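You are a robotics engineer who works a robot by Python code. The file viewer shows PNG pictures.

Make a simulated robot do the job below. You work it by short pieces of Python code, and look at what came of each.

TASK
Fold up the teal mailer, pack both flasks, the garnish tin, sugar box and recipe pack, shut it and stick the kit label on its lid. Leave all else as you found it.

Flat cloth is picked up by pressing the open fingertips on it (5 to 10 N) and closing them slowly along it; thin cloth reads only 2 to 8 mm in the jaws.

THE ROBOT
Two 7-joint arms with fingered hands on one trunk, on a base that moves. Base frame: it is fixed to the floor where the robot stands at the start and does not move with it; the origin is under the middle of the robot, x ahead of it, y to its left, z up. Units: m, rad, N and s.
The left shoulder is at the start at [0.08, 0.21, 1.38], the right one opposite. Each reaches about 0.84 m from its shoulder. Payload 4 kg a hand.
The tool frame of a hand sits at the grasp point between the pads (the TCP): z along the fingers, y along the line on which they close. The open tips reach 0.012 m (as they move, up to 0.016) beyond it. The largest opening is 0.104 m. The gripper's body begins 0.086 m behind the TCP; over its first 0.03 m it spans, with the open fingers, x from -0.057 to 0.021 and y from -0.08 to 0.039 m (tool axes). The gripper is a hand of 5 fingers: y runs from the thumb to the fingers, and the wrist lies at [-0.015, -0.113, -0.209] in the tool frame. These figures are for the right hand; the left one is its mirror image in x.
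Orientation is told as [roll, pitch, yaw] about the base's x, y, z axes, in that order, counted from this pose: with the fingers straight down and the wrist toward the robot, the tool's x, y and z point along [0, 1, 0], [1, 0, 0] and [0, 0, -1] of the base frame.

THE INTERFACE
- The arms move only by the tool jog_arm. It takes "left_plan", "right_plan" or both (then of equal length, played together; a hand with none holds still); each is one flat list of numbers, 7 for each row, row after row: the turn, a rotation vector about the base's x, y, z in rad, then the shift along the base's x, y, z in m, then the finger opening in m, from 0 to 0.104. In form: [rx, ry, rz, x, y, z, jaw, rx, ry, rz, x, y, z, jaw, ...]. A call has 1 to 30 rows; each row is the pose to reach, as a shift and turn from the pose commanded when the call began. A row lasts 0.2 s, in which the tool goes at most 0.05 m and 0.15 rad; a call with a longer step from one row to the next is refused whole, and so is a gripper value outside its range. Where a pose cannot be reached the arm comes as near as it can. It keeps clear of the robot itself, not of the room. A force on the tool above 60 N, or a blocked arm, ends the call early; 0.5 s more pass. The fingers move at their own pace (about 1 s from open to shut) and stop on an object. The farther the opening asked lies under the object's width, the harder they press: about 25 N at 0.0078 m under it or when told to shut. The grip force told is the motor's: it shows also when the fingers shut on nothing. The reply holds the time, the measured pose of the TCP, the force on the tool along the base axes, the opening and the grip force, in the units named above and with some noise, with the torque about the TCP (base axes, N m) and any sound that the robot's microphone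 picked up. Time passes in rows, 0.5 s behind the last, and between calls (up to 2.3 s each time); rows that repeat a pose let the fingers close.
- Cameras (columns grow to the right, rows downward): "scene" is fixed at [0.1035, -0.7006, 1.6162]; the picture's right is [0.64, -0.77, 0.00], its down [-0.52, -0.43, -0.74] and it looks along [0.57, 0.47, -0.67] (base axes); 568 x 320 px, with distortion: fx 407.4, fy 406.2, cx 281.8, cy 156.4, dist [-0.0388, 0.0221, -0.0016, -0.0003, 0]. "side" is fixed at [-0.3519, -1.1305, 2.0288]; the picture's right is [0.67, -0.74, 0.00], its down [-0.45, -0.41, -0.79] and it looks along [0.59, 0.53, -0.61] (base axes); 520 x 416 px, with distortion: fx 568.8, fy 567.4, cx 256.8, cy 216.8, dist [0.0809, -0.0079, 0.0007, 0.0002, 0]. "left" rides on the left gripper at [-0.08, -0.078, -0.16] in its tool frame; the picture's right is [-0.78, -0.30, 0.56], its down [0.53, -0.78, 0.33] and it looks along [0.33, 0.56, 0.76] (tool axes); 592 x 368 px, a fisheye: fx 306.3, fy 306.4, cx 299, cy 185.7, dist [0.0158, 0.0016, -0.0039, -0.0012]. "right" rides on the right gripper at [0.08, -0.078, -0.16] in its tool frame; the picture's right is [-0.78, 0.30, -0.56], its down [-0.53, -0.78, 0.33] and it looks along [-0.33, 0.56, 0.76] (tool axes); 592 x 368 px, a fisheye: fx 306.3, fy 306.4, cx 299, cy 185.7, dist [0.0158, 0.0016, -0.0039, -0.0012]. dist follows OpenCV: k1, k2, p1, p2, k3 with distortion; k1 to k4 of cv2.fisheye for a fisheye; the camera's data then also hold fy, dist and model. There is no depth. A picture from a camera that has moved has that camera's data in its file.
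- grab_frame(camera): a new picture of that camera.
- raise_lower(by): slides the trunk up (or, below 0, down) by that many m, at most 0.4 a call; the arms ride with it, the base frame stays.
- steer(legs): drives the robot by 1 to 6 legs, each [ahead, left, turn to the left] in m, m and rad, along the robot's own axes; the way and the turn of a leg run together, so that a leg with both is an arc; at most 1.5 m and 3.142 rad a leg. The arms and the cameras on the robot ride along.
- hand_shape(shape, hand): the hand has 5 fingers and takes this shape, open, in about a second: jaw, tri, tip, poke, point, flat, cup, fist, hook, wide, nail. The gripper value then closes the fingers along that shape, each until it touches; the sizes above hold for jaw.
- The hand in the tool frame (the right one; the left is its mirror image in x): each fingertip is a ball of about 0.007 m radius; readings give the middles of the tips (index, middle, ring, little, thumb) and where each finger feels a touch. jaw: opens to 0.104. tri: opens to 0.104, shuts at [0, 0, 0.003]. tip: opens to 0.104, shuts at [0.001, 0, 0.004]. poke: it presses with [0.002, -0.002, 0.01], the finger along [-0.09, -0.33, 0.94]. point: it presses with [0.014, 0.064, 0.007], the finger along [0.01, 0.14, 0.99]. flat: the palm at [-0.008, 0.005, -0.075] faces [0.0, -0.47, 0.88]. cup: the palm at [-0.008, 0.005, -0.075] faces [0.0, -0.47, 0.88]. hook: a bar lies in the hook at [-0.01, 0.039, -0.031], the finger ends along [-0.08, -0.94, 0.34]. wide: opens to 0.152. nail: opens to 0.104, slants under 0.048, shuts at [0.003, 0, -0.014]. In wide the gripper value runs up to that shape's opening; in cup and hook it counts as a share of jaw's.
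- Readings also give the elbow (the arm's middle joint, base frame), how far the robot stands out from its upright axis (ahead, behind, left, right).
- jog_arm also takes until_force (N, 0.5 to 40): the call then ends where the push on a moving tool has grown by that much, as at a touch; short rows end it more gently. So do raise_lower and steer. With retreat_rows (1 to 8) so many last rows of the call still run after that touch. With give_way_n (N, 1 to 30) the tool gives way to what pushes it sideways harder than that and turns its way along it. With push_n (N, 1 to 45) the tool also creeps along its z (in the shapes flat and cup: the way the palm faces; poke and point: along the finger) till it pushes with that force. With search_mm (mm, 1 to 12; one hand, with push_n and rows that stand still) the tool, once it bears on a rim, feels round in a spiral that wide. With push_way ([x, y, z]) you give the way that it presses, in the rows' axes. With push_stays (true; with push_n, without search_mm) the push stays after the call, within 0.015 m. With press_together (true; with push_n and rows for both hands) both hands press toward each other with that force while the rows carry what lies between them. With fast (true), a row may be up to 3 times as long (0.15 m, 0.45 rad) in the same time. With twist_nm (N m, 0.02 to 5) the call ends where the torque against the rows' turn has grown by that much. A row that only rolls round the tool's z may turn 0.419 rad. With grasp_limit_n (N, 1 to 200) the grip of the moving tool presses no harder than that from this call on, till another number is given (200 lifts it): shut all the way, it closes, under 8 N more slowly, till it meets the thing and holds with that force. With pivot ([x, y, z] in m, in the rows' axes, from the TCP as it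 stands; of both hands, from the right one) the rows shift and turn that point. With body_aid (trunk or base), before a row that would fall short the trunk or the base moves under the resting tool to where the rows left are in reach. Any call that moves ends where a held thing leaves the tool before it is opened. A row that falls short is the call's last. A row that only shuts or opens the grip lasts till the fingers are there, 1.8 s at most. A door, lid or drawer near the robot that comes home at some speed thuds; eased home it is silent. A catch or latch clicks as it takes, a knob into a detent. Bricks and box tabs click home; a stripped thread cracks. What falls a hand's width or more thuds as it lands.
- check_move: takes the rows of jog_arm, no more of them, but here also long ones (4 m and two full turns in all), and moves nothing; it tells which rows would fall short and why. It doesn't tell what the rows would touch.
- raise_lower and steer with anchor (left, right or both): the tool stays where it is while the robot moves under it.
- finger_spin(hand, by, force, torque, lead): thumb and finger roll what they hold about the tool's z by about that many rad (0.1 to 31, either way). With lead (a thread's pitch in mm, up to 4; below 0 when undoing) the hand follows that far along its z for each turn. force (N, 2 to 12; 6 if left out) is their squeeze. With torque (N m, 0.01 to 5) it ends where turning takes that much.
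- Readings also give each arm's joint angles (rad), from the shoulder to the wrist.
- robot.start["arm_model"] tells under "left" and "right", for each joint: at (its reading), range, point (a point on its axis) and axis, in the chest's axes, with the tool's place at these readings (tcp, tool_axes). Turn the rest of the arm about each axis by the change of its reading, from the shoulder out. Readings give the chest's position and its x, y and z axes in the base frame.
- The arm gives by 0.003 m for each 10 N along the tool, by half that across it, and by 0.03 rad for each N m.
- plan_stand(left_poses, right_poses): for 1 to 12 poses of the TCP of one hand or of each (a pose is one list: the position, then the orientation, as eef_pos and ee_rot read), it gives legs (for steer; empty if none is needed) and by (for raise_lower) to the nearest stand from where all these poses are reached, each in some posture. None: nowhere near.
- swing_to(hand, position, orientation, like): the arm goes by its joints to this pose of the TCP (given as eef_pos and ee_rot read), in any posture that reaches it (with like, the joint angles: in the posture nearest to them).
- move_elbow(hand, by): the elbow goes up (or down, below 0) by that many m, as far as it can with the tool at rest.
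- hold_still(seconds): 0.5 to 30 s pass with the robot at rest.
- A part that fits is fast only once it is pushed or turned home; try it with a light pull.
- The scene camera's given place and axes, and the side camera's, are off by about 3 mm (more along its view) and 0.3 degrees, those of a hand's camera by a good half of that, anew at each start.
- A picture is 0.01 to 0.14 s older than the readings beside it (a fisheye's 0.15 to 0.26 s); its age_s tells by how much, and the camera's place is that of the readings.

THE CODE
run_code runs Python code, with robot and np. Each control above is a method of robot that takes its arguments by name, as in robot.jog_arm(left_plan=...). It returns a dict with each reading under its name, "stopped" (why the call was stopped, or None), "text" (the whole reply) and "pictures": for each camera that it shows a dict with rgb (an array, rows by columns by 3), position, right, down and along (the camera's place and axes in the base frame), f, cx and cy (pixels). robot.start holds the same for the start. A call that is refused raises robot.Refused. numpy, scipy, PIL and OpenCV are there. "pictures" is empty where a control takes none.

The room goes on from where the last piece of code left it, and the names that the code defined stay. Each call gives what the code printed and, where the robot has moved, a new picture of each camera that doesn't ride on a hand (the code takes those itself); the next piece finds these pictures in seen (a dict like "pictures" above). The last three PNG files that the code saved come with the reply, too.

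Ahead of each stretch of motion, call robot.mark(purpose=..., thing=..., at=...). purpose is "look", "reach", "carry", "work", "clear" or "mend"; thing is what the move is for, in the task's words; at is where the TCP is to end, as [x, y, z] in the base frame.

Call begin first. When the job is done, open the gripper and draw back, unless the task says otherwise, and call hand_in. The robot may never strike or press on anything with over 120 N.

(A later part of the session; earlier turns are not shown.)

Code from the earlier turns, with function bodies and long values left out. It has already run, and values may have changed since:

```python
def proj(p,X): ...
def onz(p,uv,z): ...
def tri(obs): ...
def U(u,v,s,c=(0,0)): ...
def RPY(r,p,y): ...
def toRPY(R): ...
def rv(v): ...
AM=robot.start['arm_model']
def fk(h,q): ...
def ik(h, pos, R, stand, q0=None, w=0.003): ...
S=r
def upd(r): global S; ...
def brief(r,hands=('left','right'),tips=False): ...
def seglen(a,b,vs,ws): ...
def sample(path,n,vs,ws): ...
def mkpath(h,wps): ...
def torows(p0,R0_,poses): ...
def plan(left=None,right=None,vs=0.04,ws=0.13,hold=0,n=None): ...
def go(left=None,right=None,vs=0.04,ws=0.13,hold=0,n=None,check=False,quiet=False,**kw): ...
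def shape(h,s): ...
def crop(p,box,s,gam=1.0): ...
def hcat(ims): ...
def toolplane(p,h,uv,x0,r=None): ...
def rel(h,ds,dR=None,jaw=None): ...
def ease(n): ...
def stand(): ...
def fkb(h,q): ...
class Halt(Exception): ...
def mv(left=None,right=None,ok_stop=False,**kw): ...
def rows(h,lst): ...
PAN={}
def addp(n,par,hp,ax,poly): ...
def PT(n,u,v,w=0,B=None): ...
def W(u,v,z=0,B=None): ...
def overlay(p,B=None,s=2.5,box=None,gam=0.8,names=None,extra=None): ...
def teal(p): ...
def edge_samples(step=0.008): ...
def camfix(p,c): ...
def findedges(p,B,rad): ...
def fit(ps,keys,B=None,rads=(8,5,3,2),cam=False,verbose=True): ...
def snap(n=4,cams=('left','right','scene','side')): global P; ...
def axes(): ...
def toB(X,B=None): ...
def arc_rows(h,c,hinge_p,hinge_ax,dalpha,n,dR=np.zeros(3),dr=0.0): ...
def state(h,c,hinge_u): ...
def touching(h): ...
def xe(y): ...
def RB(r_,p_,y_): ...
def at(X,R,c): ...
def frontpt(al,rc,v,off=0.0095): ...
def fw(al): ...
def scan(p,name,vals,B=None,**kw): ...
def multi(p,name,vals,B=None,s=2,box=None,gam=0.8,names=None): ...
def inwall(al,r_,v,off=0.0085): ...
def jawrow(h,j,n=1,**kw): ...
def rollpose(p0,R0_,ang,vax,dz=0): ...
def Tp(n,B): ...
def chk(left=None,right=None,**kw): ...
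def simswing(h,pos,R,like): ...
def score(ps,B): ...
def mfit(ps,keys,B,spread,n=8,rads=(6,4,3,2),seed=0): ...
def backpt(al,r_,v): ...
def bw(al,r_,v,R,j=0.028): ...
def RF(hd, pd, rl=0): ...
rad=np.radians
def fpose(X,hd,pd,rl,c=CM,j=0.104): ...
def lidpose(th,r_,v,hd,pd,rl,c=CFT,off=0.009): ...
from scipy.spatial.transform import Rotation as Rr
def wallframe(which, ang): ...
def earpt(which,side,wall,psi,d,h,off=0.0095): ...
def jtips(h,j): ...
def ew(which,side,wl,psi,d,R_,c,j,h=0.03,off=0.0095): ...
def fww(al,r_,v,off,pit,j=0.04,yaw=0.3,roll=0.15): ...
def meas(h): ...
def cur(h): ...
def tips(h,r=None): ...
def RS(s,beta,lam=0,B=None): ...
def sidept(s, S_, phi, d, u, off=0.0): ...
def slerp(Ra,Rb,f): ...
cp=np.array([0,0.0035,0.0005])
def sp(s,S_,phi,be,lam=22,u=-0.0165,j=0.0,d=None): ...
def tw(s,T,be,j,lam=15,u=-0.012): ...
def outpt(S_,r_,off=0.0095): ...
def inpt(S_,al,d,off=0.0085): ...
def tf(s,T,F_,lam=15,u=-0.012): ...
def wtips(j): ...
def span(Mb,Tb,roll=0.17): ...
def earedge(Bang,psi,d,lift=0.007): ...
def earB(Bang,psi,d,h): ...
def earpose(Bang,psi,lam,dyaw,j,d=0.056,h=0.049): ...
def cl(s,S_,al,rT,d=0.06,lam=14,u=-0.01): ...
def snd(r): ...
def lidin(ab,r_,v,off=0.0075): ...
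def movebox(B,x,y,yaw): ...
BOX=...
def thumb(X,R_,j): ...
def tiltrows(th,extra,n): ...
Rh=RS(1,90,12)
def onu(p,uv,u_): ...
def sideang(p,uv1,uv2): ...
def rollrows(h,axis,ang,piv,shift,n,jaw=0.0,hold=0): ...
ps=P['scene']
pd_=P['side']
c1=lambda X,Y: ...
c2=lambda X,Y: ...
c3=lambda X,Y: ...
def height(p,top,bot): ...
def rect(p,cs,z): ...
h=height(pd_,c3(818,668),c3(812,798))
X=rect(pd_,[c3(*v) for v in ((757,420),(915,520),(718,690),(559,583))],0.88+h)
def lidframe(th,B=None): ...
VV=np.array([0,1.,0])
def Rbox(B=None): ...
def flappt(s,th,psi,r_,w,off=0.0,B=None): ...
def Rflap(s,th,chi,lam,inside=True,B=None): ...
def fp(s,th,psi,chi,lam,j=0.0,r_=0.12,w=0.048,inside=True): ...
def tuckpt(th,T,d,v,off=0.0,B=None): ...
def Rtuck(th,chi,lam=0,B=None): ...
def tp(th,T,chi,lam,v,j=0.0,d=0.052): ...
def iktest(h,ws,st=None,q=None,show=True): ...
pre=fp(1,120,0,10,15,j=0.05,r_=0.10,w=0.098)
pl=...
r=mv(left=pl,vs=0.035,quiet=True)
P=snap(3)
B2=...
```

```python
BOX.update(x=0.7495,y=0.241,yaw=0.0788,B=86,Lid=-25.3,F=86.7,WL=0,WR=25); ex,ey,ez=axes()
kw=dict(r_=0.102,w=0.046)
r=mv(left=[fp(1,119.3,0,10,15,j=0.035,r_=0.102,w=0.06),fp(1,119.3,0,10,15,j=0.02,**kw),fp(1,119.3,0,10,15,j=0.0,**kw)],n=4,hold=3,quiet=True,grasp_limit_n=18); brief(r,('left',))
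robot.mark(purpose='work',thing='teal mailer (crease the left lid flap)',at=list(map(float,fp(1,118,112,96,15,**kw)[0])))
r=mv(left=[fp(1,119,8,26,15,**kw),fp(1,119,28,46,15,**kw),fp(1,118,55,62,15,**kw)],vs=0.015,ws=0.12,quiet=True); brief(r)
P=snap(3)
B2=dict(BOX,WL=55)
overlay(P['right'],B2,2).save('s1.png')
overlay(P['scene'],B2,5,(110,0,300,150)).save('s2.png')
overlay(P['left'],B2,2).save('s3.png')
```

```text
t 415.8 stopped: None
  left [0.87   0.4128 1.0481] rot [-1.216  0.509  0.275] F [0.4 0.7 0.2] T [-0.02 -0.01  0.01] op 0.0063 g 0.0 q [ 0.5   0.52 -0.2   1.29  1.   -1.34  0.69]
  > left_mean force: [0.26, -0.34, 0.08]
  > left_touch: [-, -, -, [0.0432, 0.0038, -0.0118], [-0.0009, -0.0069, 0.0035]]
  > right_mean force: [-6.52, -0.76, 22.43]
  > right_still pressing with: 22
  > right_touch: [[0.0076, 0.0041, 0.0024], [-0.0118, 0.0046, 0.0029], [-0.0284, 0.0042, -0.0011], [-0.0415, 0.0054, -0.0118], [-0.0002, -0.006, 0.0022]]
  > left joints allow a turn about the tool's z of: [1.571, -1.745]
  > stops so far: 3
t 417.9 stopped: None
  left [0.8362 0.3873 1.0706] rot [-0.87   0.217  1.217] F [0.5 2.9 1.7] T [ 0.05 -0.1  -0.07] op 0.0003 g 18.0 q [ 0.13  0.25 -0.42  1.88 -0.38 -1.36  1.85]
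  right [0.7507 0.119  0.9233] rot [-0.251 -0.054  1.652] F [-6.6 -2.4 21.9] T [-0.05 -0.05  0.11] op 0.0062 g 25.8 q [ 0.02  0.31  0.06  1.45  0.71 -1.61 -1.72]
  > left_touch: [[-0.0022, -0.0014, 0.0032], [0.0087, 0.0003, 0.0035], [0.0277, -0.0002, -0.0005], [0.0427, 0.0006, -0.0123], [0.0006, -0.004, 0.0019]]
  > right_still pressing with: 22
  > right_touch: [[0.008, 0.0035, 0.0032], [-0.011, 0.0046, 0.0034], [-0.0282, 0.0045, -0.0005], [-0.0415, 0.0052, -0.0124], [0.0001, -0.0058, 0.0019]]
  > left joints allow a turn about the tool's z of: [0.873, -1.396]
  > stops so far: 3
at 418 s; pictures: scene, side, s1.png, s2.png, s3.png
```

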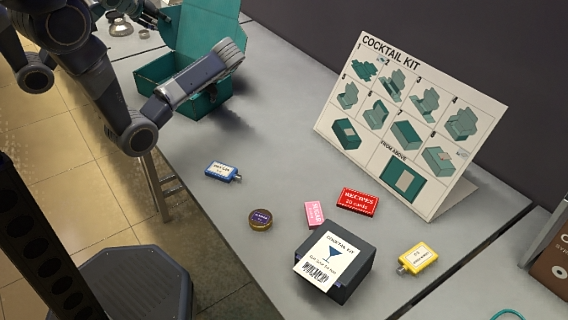

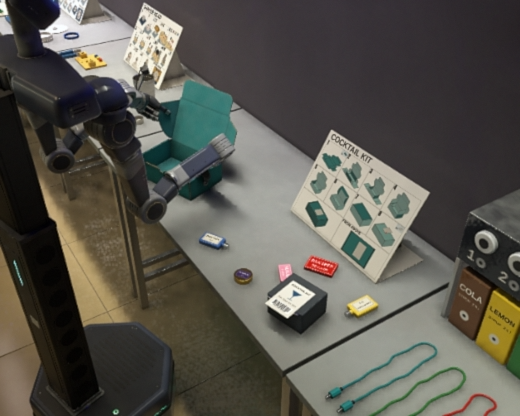

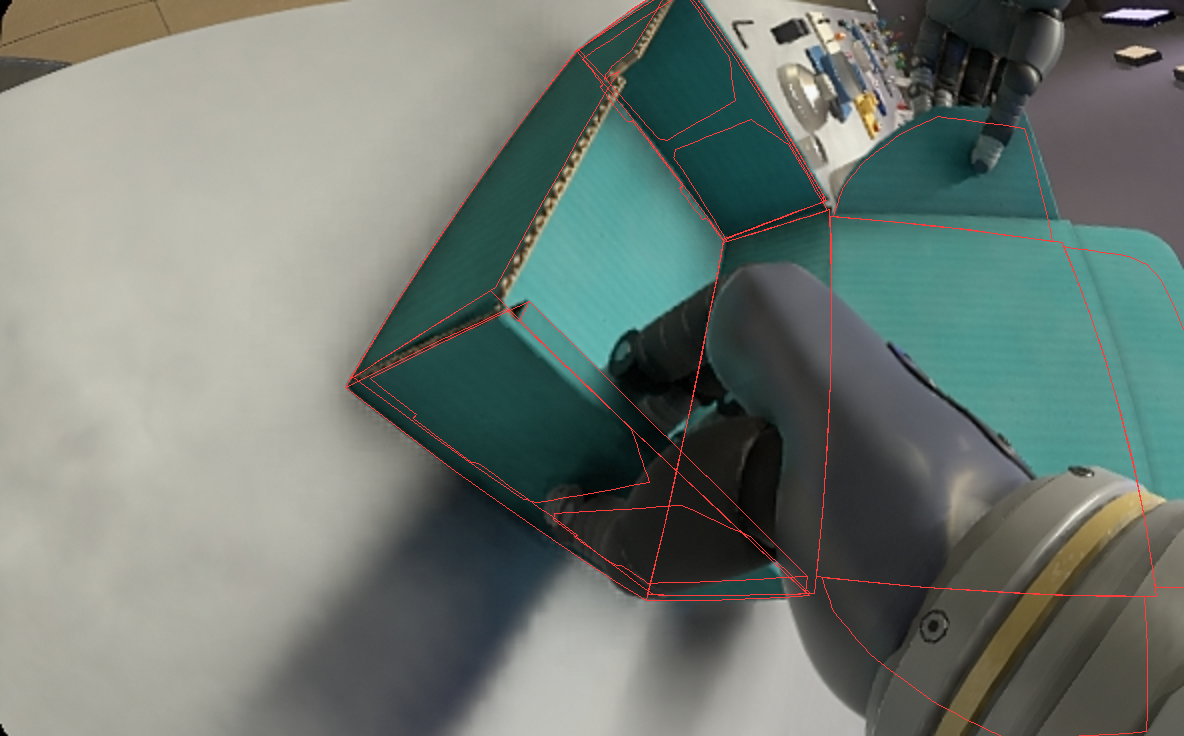

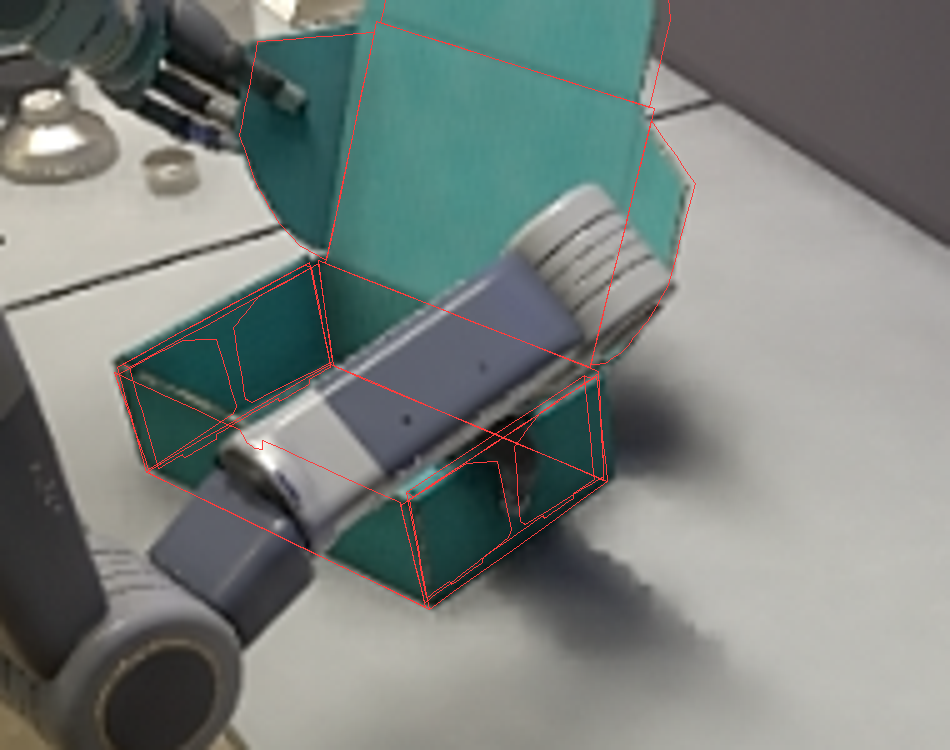

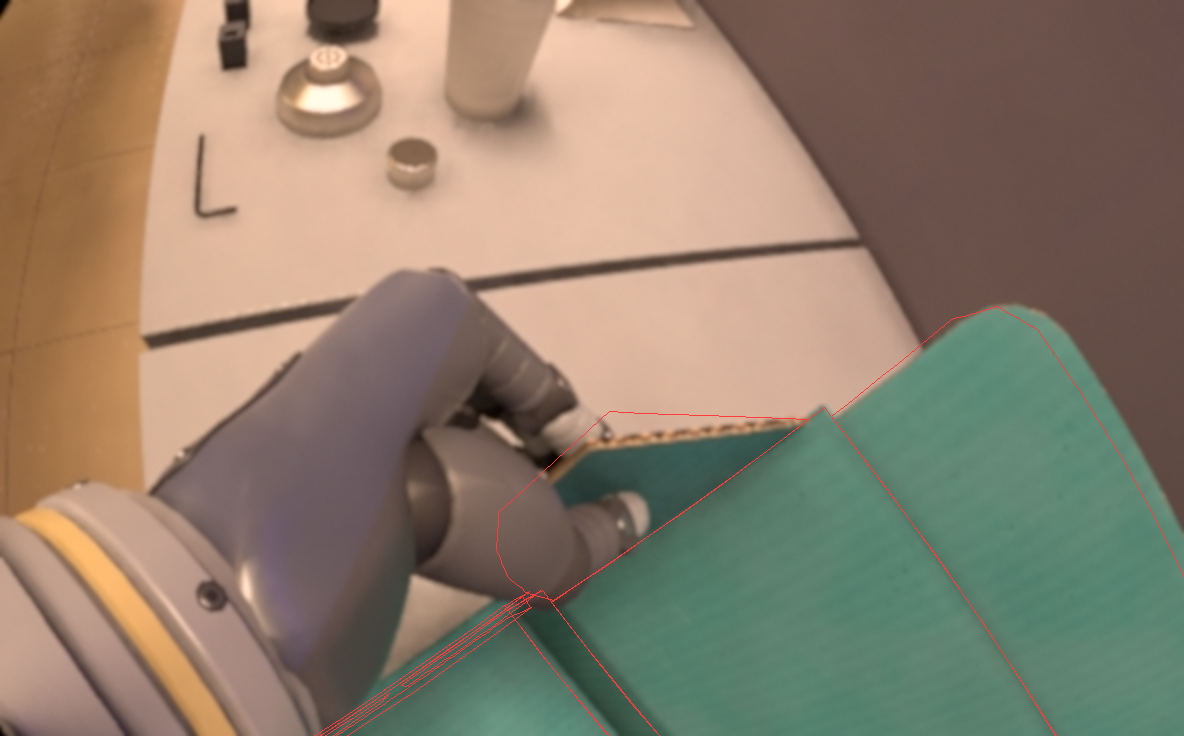

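```python
fa=[fp(1,116,88,80,13,**kw),fp(1,116,116,96,10,**kw)]
fb=[fp(1,117,92,82,13,j=0.015,**kw),fp(1,118,72,68,15,j=0.045,r_=0.105,w=0.06),fp(1,118,66,58,18,j=0.05,r_=0.125,w=0.105)]
preT=tp(118,0,16,5,0.05,j=0.055,d=0.098)
mid=(W(0.105,0.13,0.30),slerp(fb[-1][1],preT[1],0.5),0.055)
mid2=(W(0.17,0.075,0.325),slerp(fb[-1][1],preT[1],0.85),0.055)
print(toB(preT[0]),toB(fb[-1][0]),chk(left=fa+fb+[mid,mid2,preT],vs=0.03))
r=mv(left=fa,vs=0.015,ws=0.12,quiet=True); brief(r)
P=snap(2); overlay(P['left'],dict(BOX,WL=116,Lid=-22),2).save('s3.png')
r=mv(left=fb,vs=0.018,ws=0.12,quiet=True)
robot.mark(purpose='reach',thing='teal mailer (tuck flap)',at=list(map(float,preT[0])))
r=mv(left=[mid,mid2,preT],vs=0.035,quiet=True); brief(r)
P=snap(3)
B2=mfit([P['right'],P['scene'],P['side'],P['left']],['x','y','yaw','B','Lid','WL','T'],dict(BOX,WL=62,Lid=-21),{'Lid':4,'WL':8},n=4)
overlay(P['right'],B2,2).save('s1.png')
overlay(P['left'],B2,2).save('s2.png')
```

```text
22 rows: every row is in reach
[0.2028 0.05   0.3033] [0.058  0.1555 0.2326] True
t 419.3 stopped: None
  left [0.8348 0.3413 1.0684] rot [-0.948 -0.045  1.747] F [0.6 7.4 4.9] T [ 0.05 -0.03  0.16] op 0.0001 g 17.9 q [-0.26  0.54 -0.57  1.4  -0.88 -1.88  2.52]
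  right [0.7514 0.116  0.9223] rot [-0.25  -0.051  1.645] F [-4.3 -4.5 20.8] T [-0.03  0.04 -0.06] op 0.0062 g 24.9 q [ 0.02  0.31  0.06  1.45  0.71 -1.61 -1.71]
  > left_touch: [[-0.0061, 0.0022, 0.0061], [0.0097, 0.0003, 0.0051], -, -, [-0.0011, -0.0029, 0.0018]]
  > right_still pressing with: 22
  > right_touch: [[0.0074, 0.004, 0.0028], [-0.0119, 0.0033, 0.0029], [-0.0282, 0.0021, -0.0012], [-0.0421, 0.003, -0.0132], [0.0001, -0.0057, 0.002]]
  > left joints allow a turn about the tool's z of: [1.745, -3.665]
  > stops so far: 3
t 424.0 stopped: None
  left [0.9448 0.3077 1.1854] rot [-0.087  0.218  0.081] F [ 0.   0.7 -0.2] T [ 0.01 -0.01  0.01] op 0.0536 g 0.0 q [ 0.    1.34 -0.48  0.84  0.41 -1.66  0.48]
  right [0.7515 0.1174 0.9216] rot [-0.254 -0.051  1.647] F [-2.7 -2.7 22.8] T [-0.09 -0.04  0.04] op 0.0062 g 24.8 q [ 0.02  0.31  0.06  1.45  0.71 -1.61 -1.71]
  > right_still pressing with: 22
  > right_touch: [[0.0077, 0.0039, 0.0028], [-0.011, 0.0042, 0.0028], [-0.0273, 0.0028, -0.0011], [-0.0417, 0.004, -0.0135], [-0.0003, -0.0057, 0.0018]]
  > left joints allow a turn about the tool's z of: [1.222, -0.873]
  > stops so far: 3
1186 {'x': 0.7583, 'y': 0.2383, 'yaw': 0.0277, 'B': 86.6239, 'Lid': -19.155, 'WL': 46.0941, 'T': -1.0779}
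at 424 s; pictures: scene, side, s3.png, s1.png, s2.png
```

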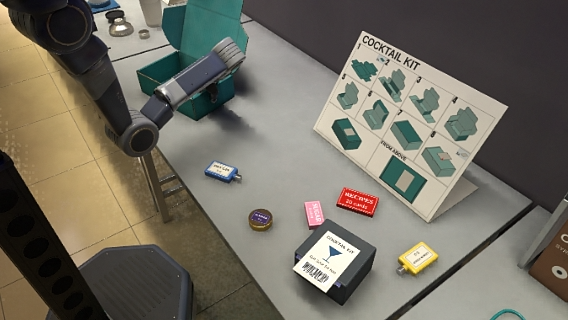

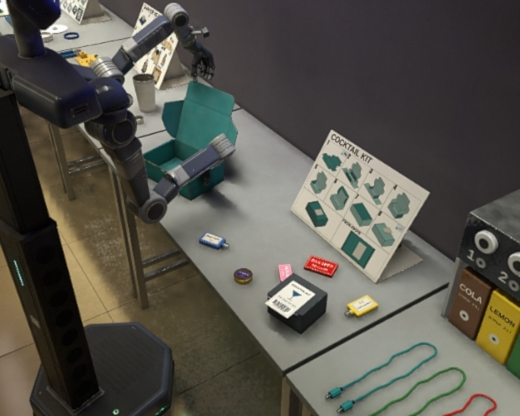

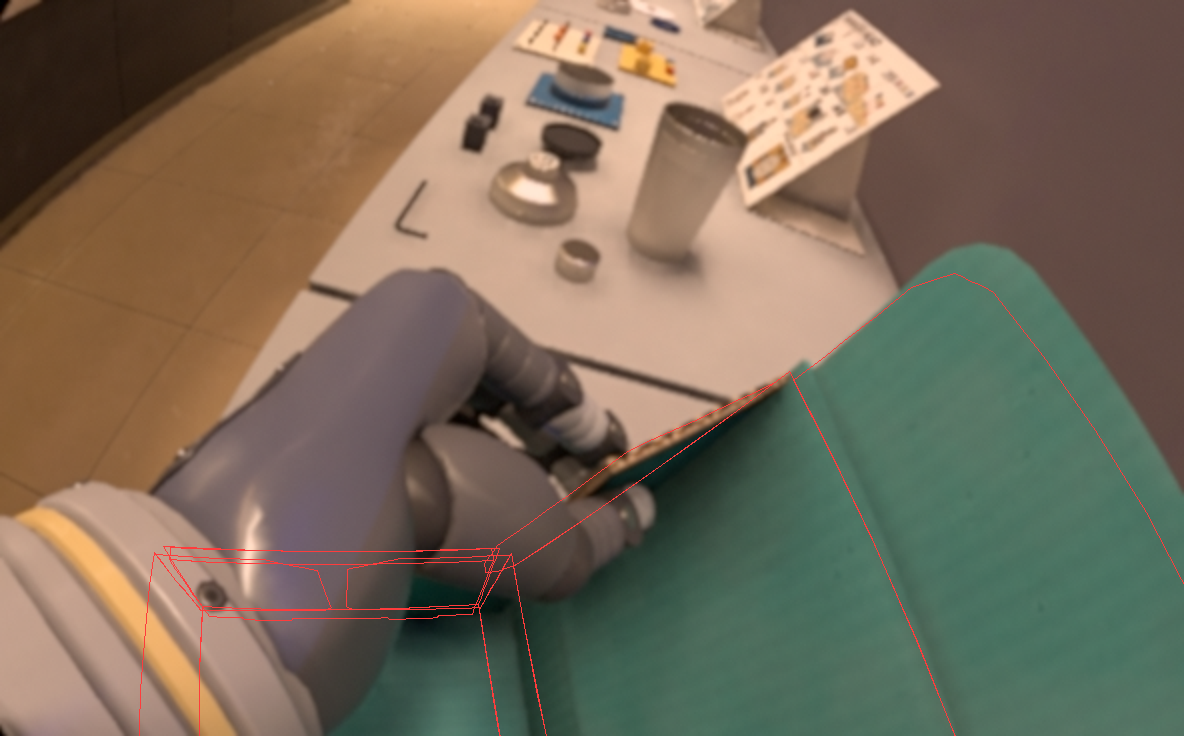

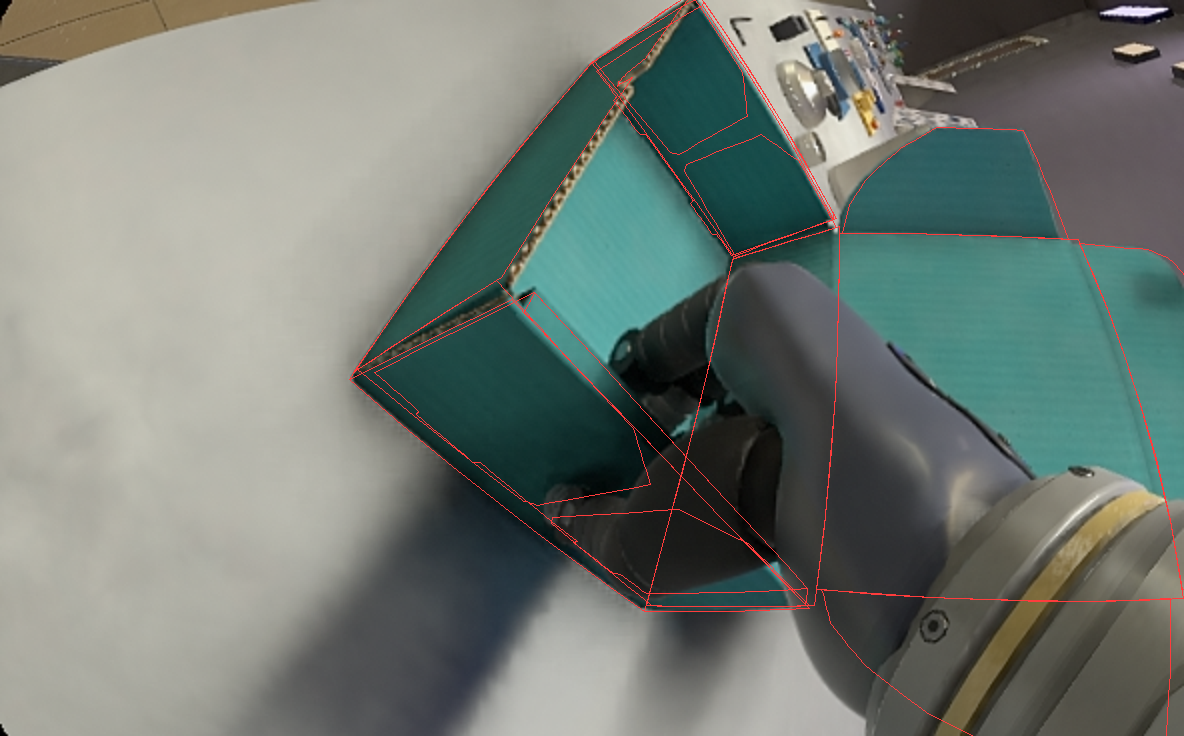

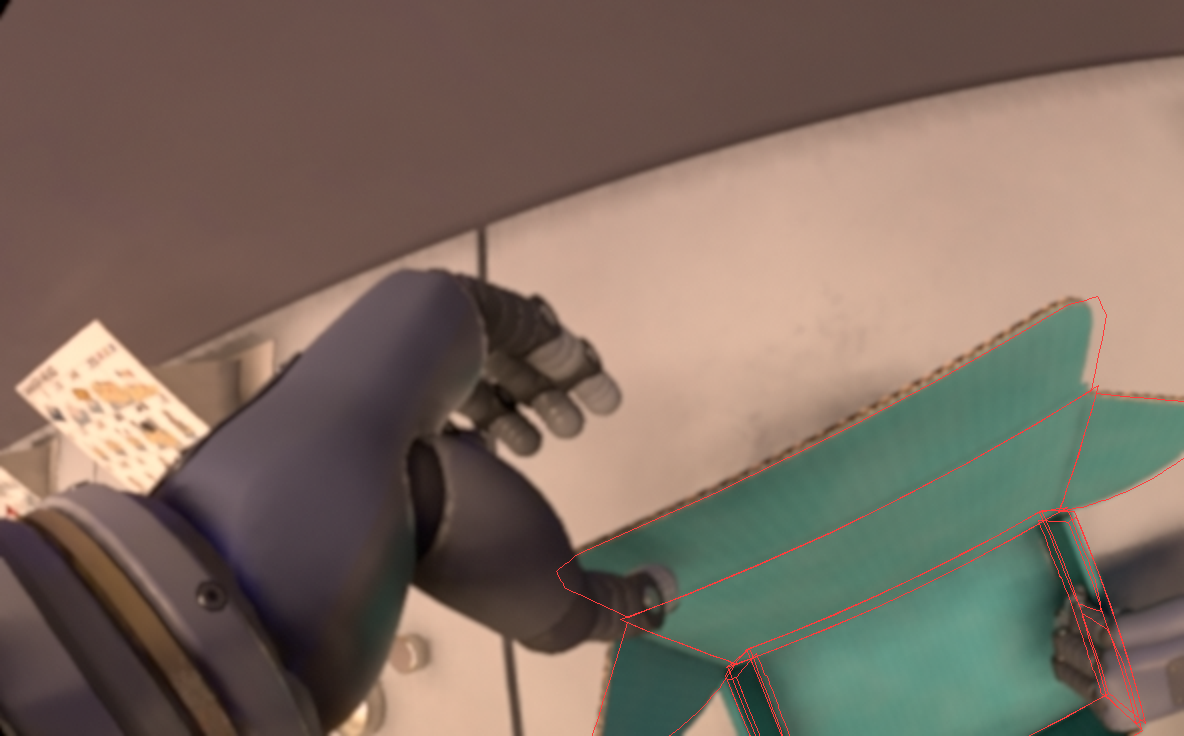

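```python
BOX.update({k:B2[k] for k in ('x','y','yaw','B','Lid','WL')}); BOX['T']=0; ex,ey,ez=axes()
th=180-BOX['B']-BOX['Lid']; print(th)
g=[tp(th,0,14,5,0.045,j=0.045,d=0.075),tp(th,0,14,5,0.045,j=0.03,d=0.052),tp(th,0,14,5,0.045,j=0.0,d=0.052)]
fa=[tp(th,T,ch,5,0.045) for T,ch in ((12,36),(38,56),(65,74))]
fb=[tp(th+2,T,ch,5,0.045) for T,ch in ((98,93),(128,108))]
print(chk(left=g+fa+fb,vs=0.02))
r=mv(left=g,n=5,hold=4,quiet=True,grasp_limit_n=18); brief(r,('left',))
robot.mark(purpose='work',thing='teal mailer (crease the tuck flap)',at=list(map(float,fb[-1][0])))
r=mv(left=fa,vs=0.015,ws=0.12,quiet=True); brief(r)
P=snap(3)
B2=mfit([P['right'],P['scene'],P['side'],P['left']],['x','y','yaw','B','Lid','T'],dict(BOX,T=65),{'Lid':4,'T':8},n=4)
overlay(P['right'],B2,2).save('s1.png')
overlay(P['left'],B2,2).save('s2.png')
```

```text
112.53103344117673
15 rows: every row is in reach
True
t 427.1 stopped: None
  left [0.9214 0.2862 1.1525] rot [-0.089  0.147  0.023] F [-0.4 -1.6 -1.3] T [-0.05  0.05 -0.15] op 0.0 g 17.9 q [ 0.03  1.17 -0.54  1.09  0.4  -1.65  0.52]
  > left_mean force: [0.19, -0.07, 0.09]
  > left_touch: [[-0.0072, 0.0006, 0.0035], [0.0109, 0.0007, 0.0023], [0.0275, 0.0011, 0.0001], [0.0418, 0.0025, -0.0131], [0.0, -0.0021, 0.0041]]
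  > right_mean force: [-2.89, -1.5, 22.1]
  > right_still pressing with: 22
  > right_touch: [[0.0071, 0.0036, 0.0022], [-0.0113, 0.004, 0.0024], [-0.0284, 0.0034, -0.0009], [-0.0422, 0.0047, -0.0132], [-0.0003, -0.0051, 0.0021]]
  > left joints allow a turn about the tool's z of: [1.571, -1.222]
  > stops so far: 3
t 429.3 stopped: None
  left [0.8619 0.2846 1.1487] rot [-0.085 -0.913  0.027] F [-0.3 -1.9  6.6] T [ 0.26  0.03 -0.17] op 0.0 g 18.2 q [ 0.34  0.26 -0.88  1.84 -0.77 -0.7   0.92]
  right [0.7516 0.1174 0.9215] rot [-0.252 -0.053  1.65 ] F [-1.2 -1.4 21.4] T [-0.06  0.    0.03] op 0.0062 g 24.8 q [ 0.02  0.31  0.06  1.44  0.71 -1.61 -1.72]
  > left_touch: [[-0.007, 0.0034, 0.0032], [0.0091, 0.0022, 0.0029], [0.0268, 0.0021, -0.0001], [0.0423, 0.0048, -0.0129], [-0.0003, -0.0006, 0.0042]]
  > right_still pressing with: 22
  > right_touch: [[0.0081, 0.0039, 0.0025], [-0.011, 0.0041, 0.0026], [-0.0279, 0.0035, -0.0013], [-0.042, 0.0045, -0.0119], [-0.0002, -0.0046, 0.0022]]
  > left joints allow a turn about the tool's z of: [1.571, -3.84]
  > stops so far: 3
1142 {'x': 0.7558, 'y': 0.2376, 'yaw': 0.032, 'B': 87.5417, 'Lid': -15.97, 'T': 56.269}
at 429 s; pictures: scene, side, s1.png, s2.png
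```

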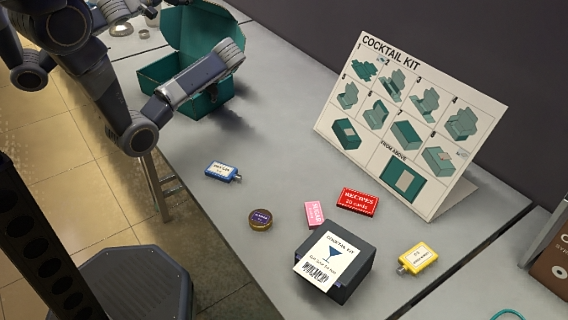

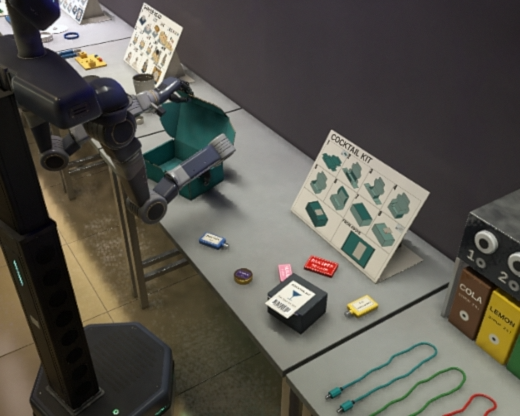

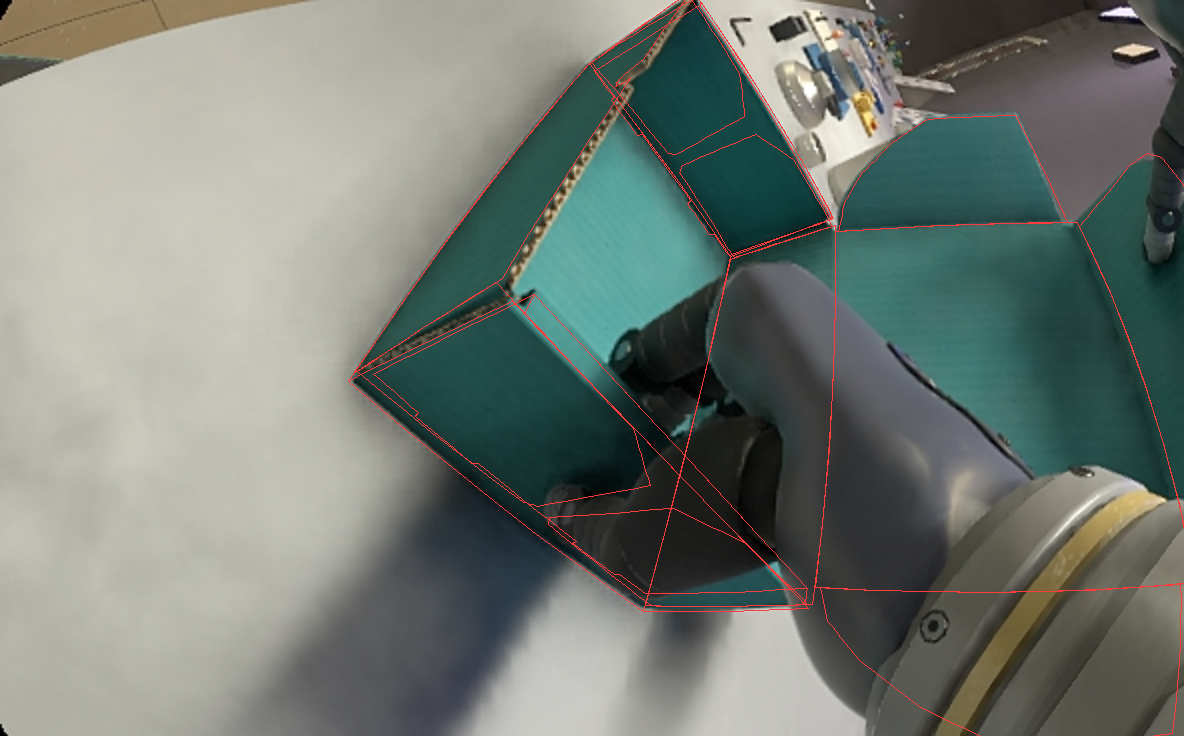

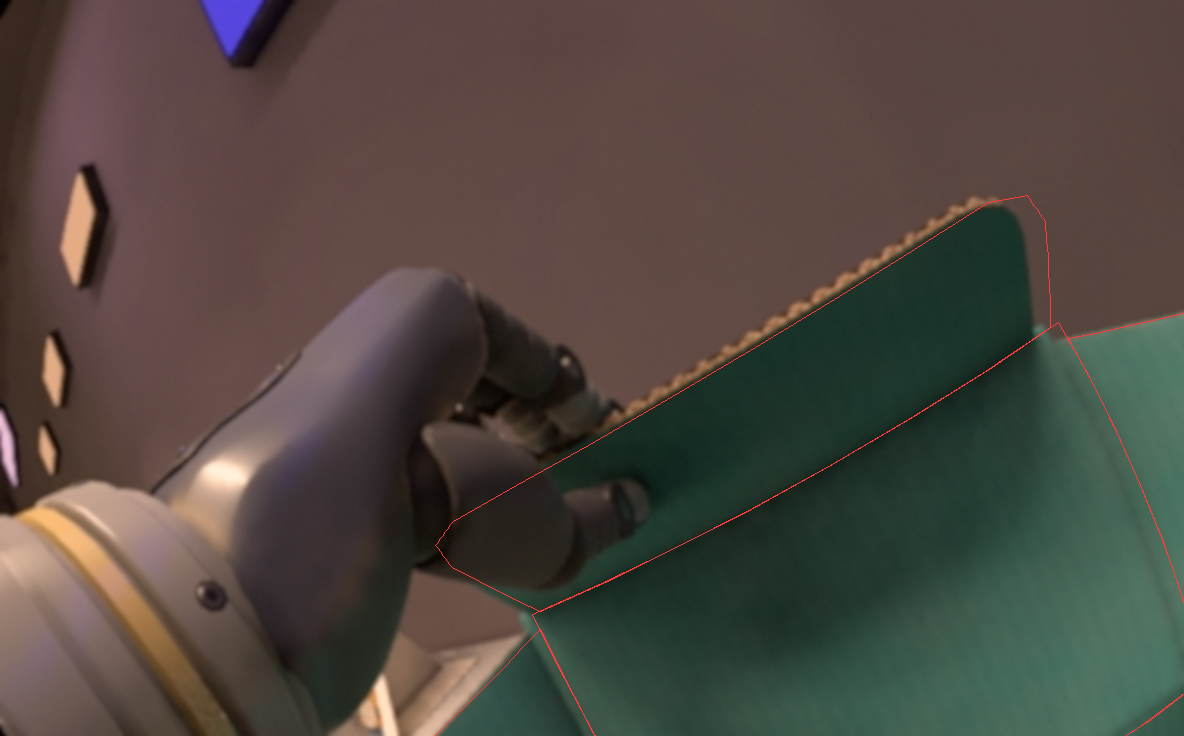

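```python
BOX.update(x=0.757,y=0.238,yaw=0.03)
fb=[tp(114,98,93,5,0.045),tp(117,132,110,5,0.045)]
fc=[tp(118,100,92,5,0.045,j=0.015),tp(117,72,76,5,0.045,j=0.045,d=0.065),tp(116,66,70,8,0.06,j=0.05,d=0.115)]
Rp=RPY(0.0,-0.75,-0.15)
park=[(np.array([0.72,0.42,1.17]),slerp(fc[-1][1],Rp,0.5),0.06),(np.array([0.65,0.58,1.11]),Rp,0.07)]
print(chk(left=fb+fc+park,vs=0.03)); iktest('left',fb+fc+park)
r=mv(left=fb,vs=0.015,ws=0.12,quiet=True); brief(r)
P=snap(2); B2=mfit([P['right'],P['scene'],P['side'],P['left']],['B','Lid','T'],dict(BOX,T=128,Lid=-22),{'Lid':4,'T':8},n=3); overlay(P['left'],B2,2).save('s3.png')
r=mv(left=fc,vs=0.018,ws=0.12,quiet=True)
robot.mark(purpose='clear',thing='teal mailer (tuck flap)',at=list(map(float,park[-1][0])))
r=mv(left=park,vs=0.04,quiet=True); brief(r)
P=snap(3)
B2=mfit([P['right'],P['scene'],P['side']],['x','y','yaw','B','Lid','WL','WR','T'],dict(BOX,T=58,Lid=-22),{'Lid':4,'T':8},n=4)
overlay(P['right'],B2,2).save('s1.png')
overlay(P['side'],B2,6,(120,60,260,210)).save('s2.png')
```

```text
23 rows: every row is in reach
True
[0.853 0.286 1.115] [ 0.64  0.09 -1.15  1.62 -1.91 -0.5   1.94] 0.0002 0.002 [0.36 0.46 1.04]
[0.861 0.286 1.083] [ 0.63  0.27 -1.35  1.26 -2.23 -0.95  2.42] 0.0 0.0 [0.41 0.49 1.05]
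[0.863 0.286 1.112] [ 0.69  0.2  -1.27  1.64 -1.53 -0.56  1.67] 0.0001 0.001 [0.39 0.48 1.04]
[0.864 0.286 1.143] [ 0.59  0.49 -1.28  1.83 -0.66 -0.91  1.09] 0.0001 0.001 [0.46 0.53 1.07]
[0.833 0.3   1.187] [ 0.64  0.59 -1.25  2.04 -0.34 -1.09  0.92] 0.0 0.0 [0.47 0.54 1.08]
[0.72 0.42 1.17] [ 0.74 -0.25 -0.47  2.43  0.47 -0.91 -0.44] 0.0002 0.002 [0.28 0.38 1.05]
[0.65 0.58 1.11] [ 1.17 -0.12  0.03  2.12  1.32 -1.46 -1.1 ] 0.0001 0.001 [0.34 0.38 1.04]
t 430.9 stopped: None
  left [0.8635 0.2839 1.0876] rot [ 0.057 -1.467 -0.118] F [ 6.6 -6.3 13. ] T [ 0.18 -0.4  -0.01] op 0.0 g 18.2 q [ 0.46  0.17 -1.02  1.26 -2.48 -0.87  2.54]
  right [0.7516 0.1172 0.9214] rot [-0.252 -0.055  1.651] F [-1.7  0.  20.9] T [-0.08  0.02  0.07] op 0.0063 g 24.9 q [ 0.02  0.31  0.06  1.44  0.71 -1.61 -1.72]
  > left_touch: [[-0.0065, 0.005, 0.0059], [0.0134, 0.0061, 0.0094], [0.0295, 0.0033, 0.0037], -, [-0.001, 0.0008, 0.0004]]
  > right_still pressing with: 22
  > right_touch: [[0.0079, 0.0044, 0.003], [-0.0104, 0.004, 0.003], [-0.0278, 0.0039, -0.0007], [-0.0421, 0.0041, -0.012], [0.0004, -0.005, 0.0016]]
  > left joints allow a turn about the tool's z of: [5.411, -1.571]
  > stops so far: 3
1080 {'B': 89.2701, 'Lid': -25.7447, 'T': 148.0305}
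t 436.0 stopped: None
  left [0.6504 0.5788 1.1071] rot [-0.008 -0.752 -0.145] F [ 0.4  0.2 -0.8] T [ 0.    0.   -0.01] op 0.0687 g 0.0 q [ 0.98 -0.13  0.22  2.12  1.34 -1.43 -1.11]
  right [0.7514 0.1174 0.9205] rot [-0.254 -0.052  1.648] F [-1.7 -2.4 20.6] T [-0.05 -0.02  0.04] op 0.0063 g 25.3 q [ 0.02  0.31  0.06  1.44  0.71 -1.61 -1.72]
  > right_still pressing with: 22
  > right_touch: [[0.0079, 0.0039, 0.0031], [-0.0115, 0.0042, 0.0026], [-0.0273, 0.004, -0.0001], [-0.0414, 0.0037, -0.0121], [-0.0004, -0.0053, 0.0027]]
  > left joints allow a turn about the tool's z of: [4.189, -2.094]
  > stops so far: 3
1081 {'x': 0.7563, 'y': 0.2376, 'yaw': 0.0341, 'B': 90.3476, 'Lid': -25.7425, 'WL': 53.0743, 'WR': 28.3414, 'T': 71.1469}
at 436 s; pictures: scene, side, s3.png, s1.png, s2.png
```

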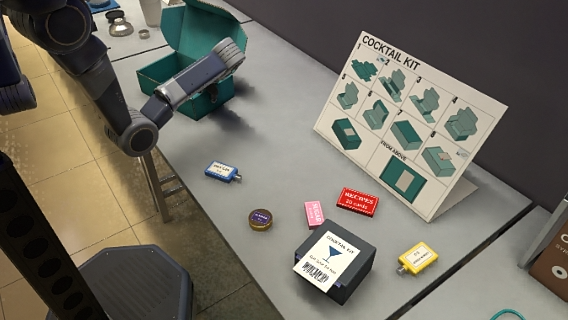

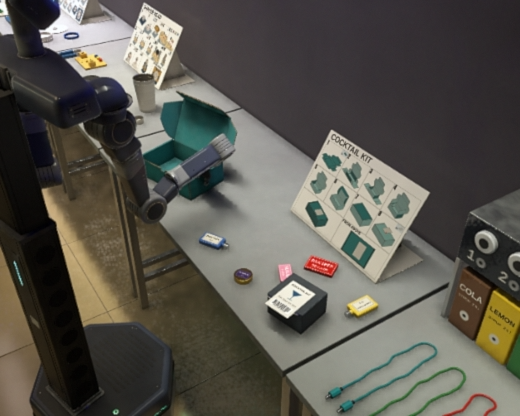

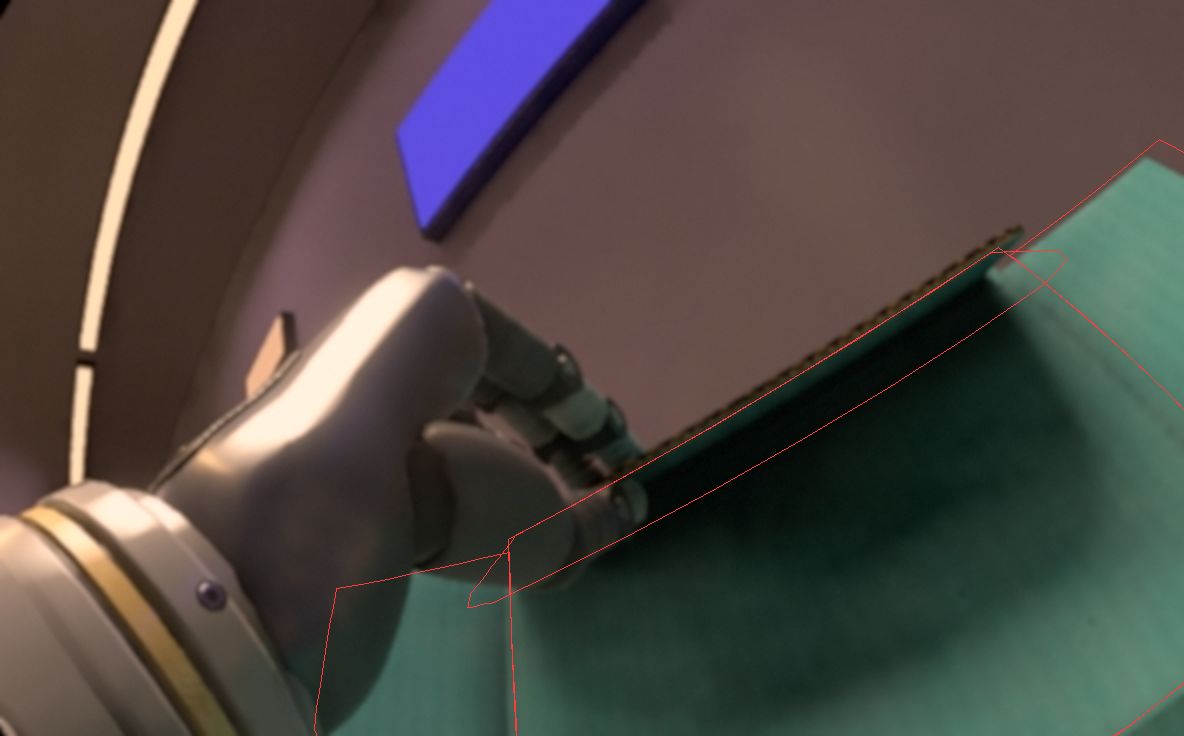

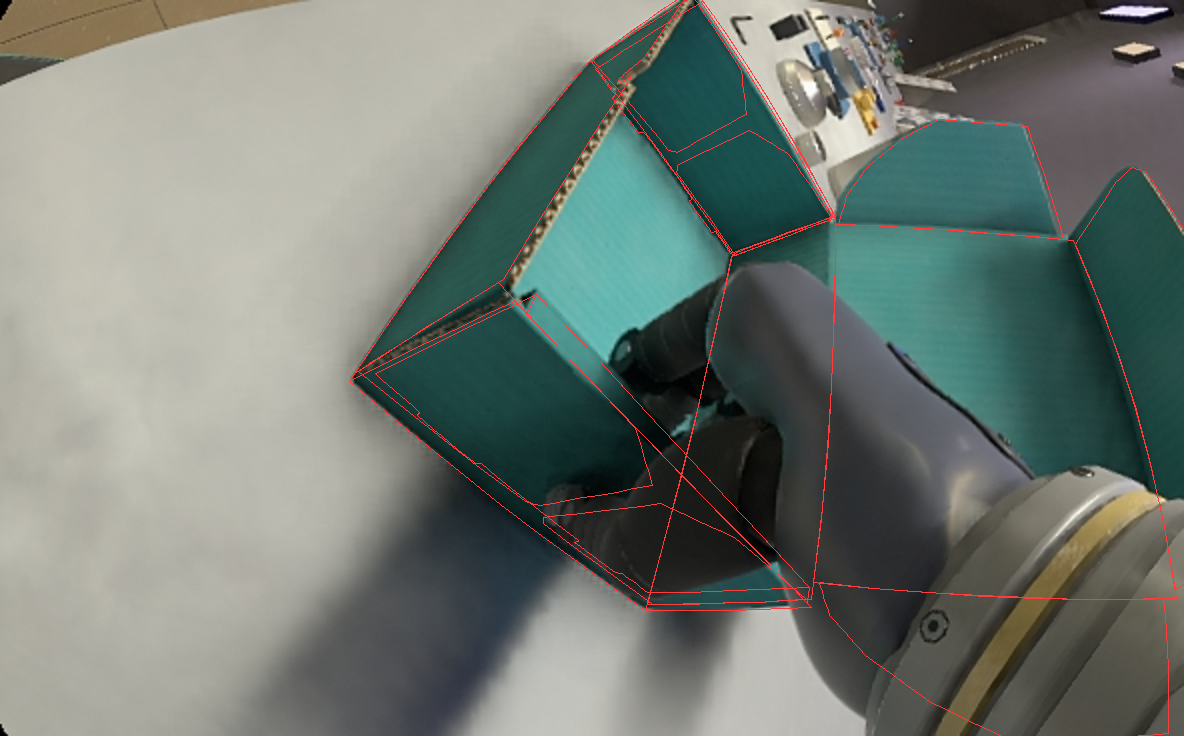

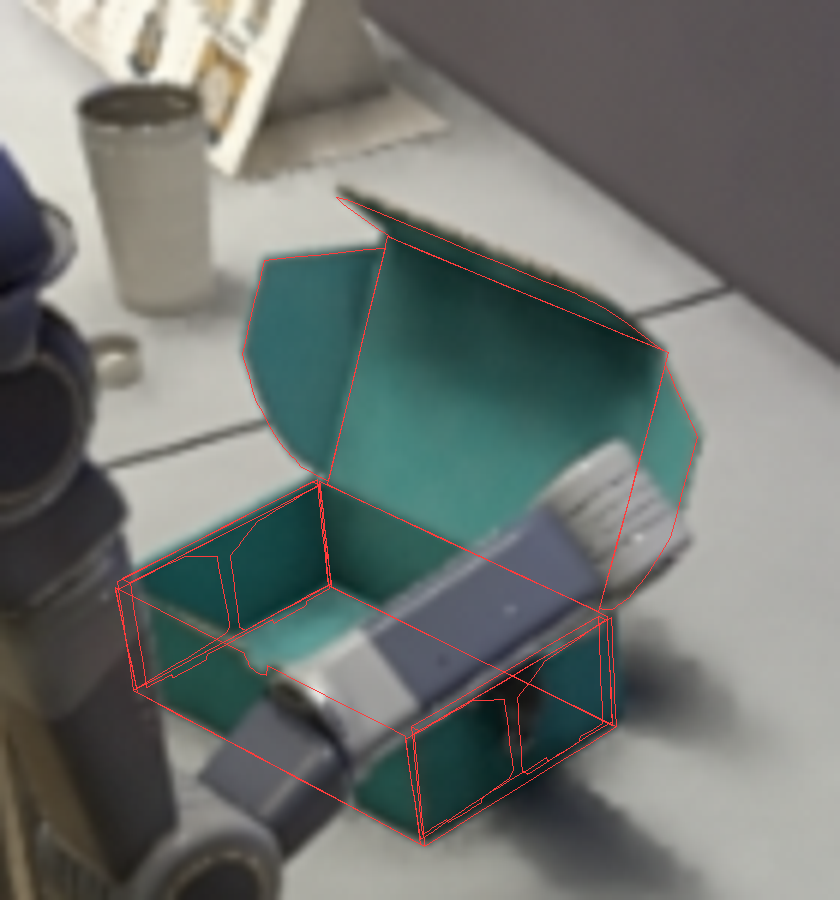

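```python
BOX.update({k:B2[k] for k in ('x','y','yaw','B','Lid','WL','WR','T')})
Bn,f=movebox(BOX,0.675,0.078,-0.10)
p,R_=meas('right'); p1,R1=f(p,R_)
path=[(p+[0,0,0.002],R_,0.0),(p1+[0,0,0.003],R1,0.0),(p1+[0,0,0.0005],R1,0.0)]
print(p1,chk(right=path,vs=0.018)); iktest('right',path)
robot.mark(purpose='carry',thing='teal mailer (slide it next to the things to pack)',at=list(map(float,p1)))
r=mv(right=path,vs=0.016,quiet=True); brief(r); snd(r)
BOX.update(Bn); ex,ey,ez=axes()
P=snap(3)
B2=mfit([P['right'],P['scene'],P['side']],['x','y','yaw','F','B','Lid','WL','WR','T'],BOX,{'yaw':0.04,'x':0.005,'Lid':3},n=5)
overlay(P['right'],B2,2).save('s1.png')
overlay(P['side'],B2,6,(130,90,290,260)).save('s2.png')
```

```text
11 rows: every row is in reach
[ 0.654  -0.0405  0.9205] True
[0.751 0.117 0.922] [ 0.02  0.32  0.06  1.44  0.71 -1.61 -1.72] 0.0 0.0 [0.43 0.01 1.05]
[ 0.654 -0.04   0.923] [ 0.35  0.13  0.3   1.66  0.72 -1.93 -2.01] 0.0 0.0 [0.38 0.01 1.04]
[ 0.654 -0.04   0.921] [ 0.35  0.13  0.3   1.66  0.72 -1.92 -2.02] 0.0 0.0 [0.38 0.01 1.04]
t 439.0 stopped: None
  left [0.6509 0.5786 1.107 ] rot [-0.01  -0.752 -0.145] F [-0.6 -0.3  0.8] T [ 0.02  0.   -0.02] op 0.0687 g 0.0 q [ 0.98 -0.14  0.22  2.12  1.34 -1.43 -1.11]
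  right [ 0.654  -0.0385  0.9204] rot [-0.248 -0.05   1.518] F [ 2.3  3.4 10.9] T [0.03 0.   0.02] op 0.0061 g 24.3 q [ 0.36  0.12  0.28  1.67  0.72 -1.93 -2.02]
  > right_touch: [[0.0075, 0.0053, 0.0028], [-0.0104, 0.0043, 0.002], [-0.0279, 0.0028, -0.0013], [-0.0423, 0.0027, -0.0132], [0.0006, -0.0049, 0.0019]]
  > right joints allow a turn about the tool's z of: [1.571, -0.175]
  > stops so far: 3
1051 {'x': 0.6788, 'y': 0.0801, 'yaw': -0.1336, 'F': 86.7058, 'B': 85.7799, 'Lid': -18.7153, 'WL': 53.7156, 'WR': 29.1895, 'T': 69.3095}
at 439 s; pictures: scene, side, s1.png, s2.png
```

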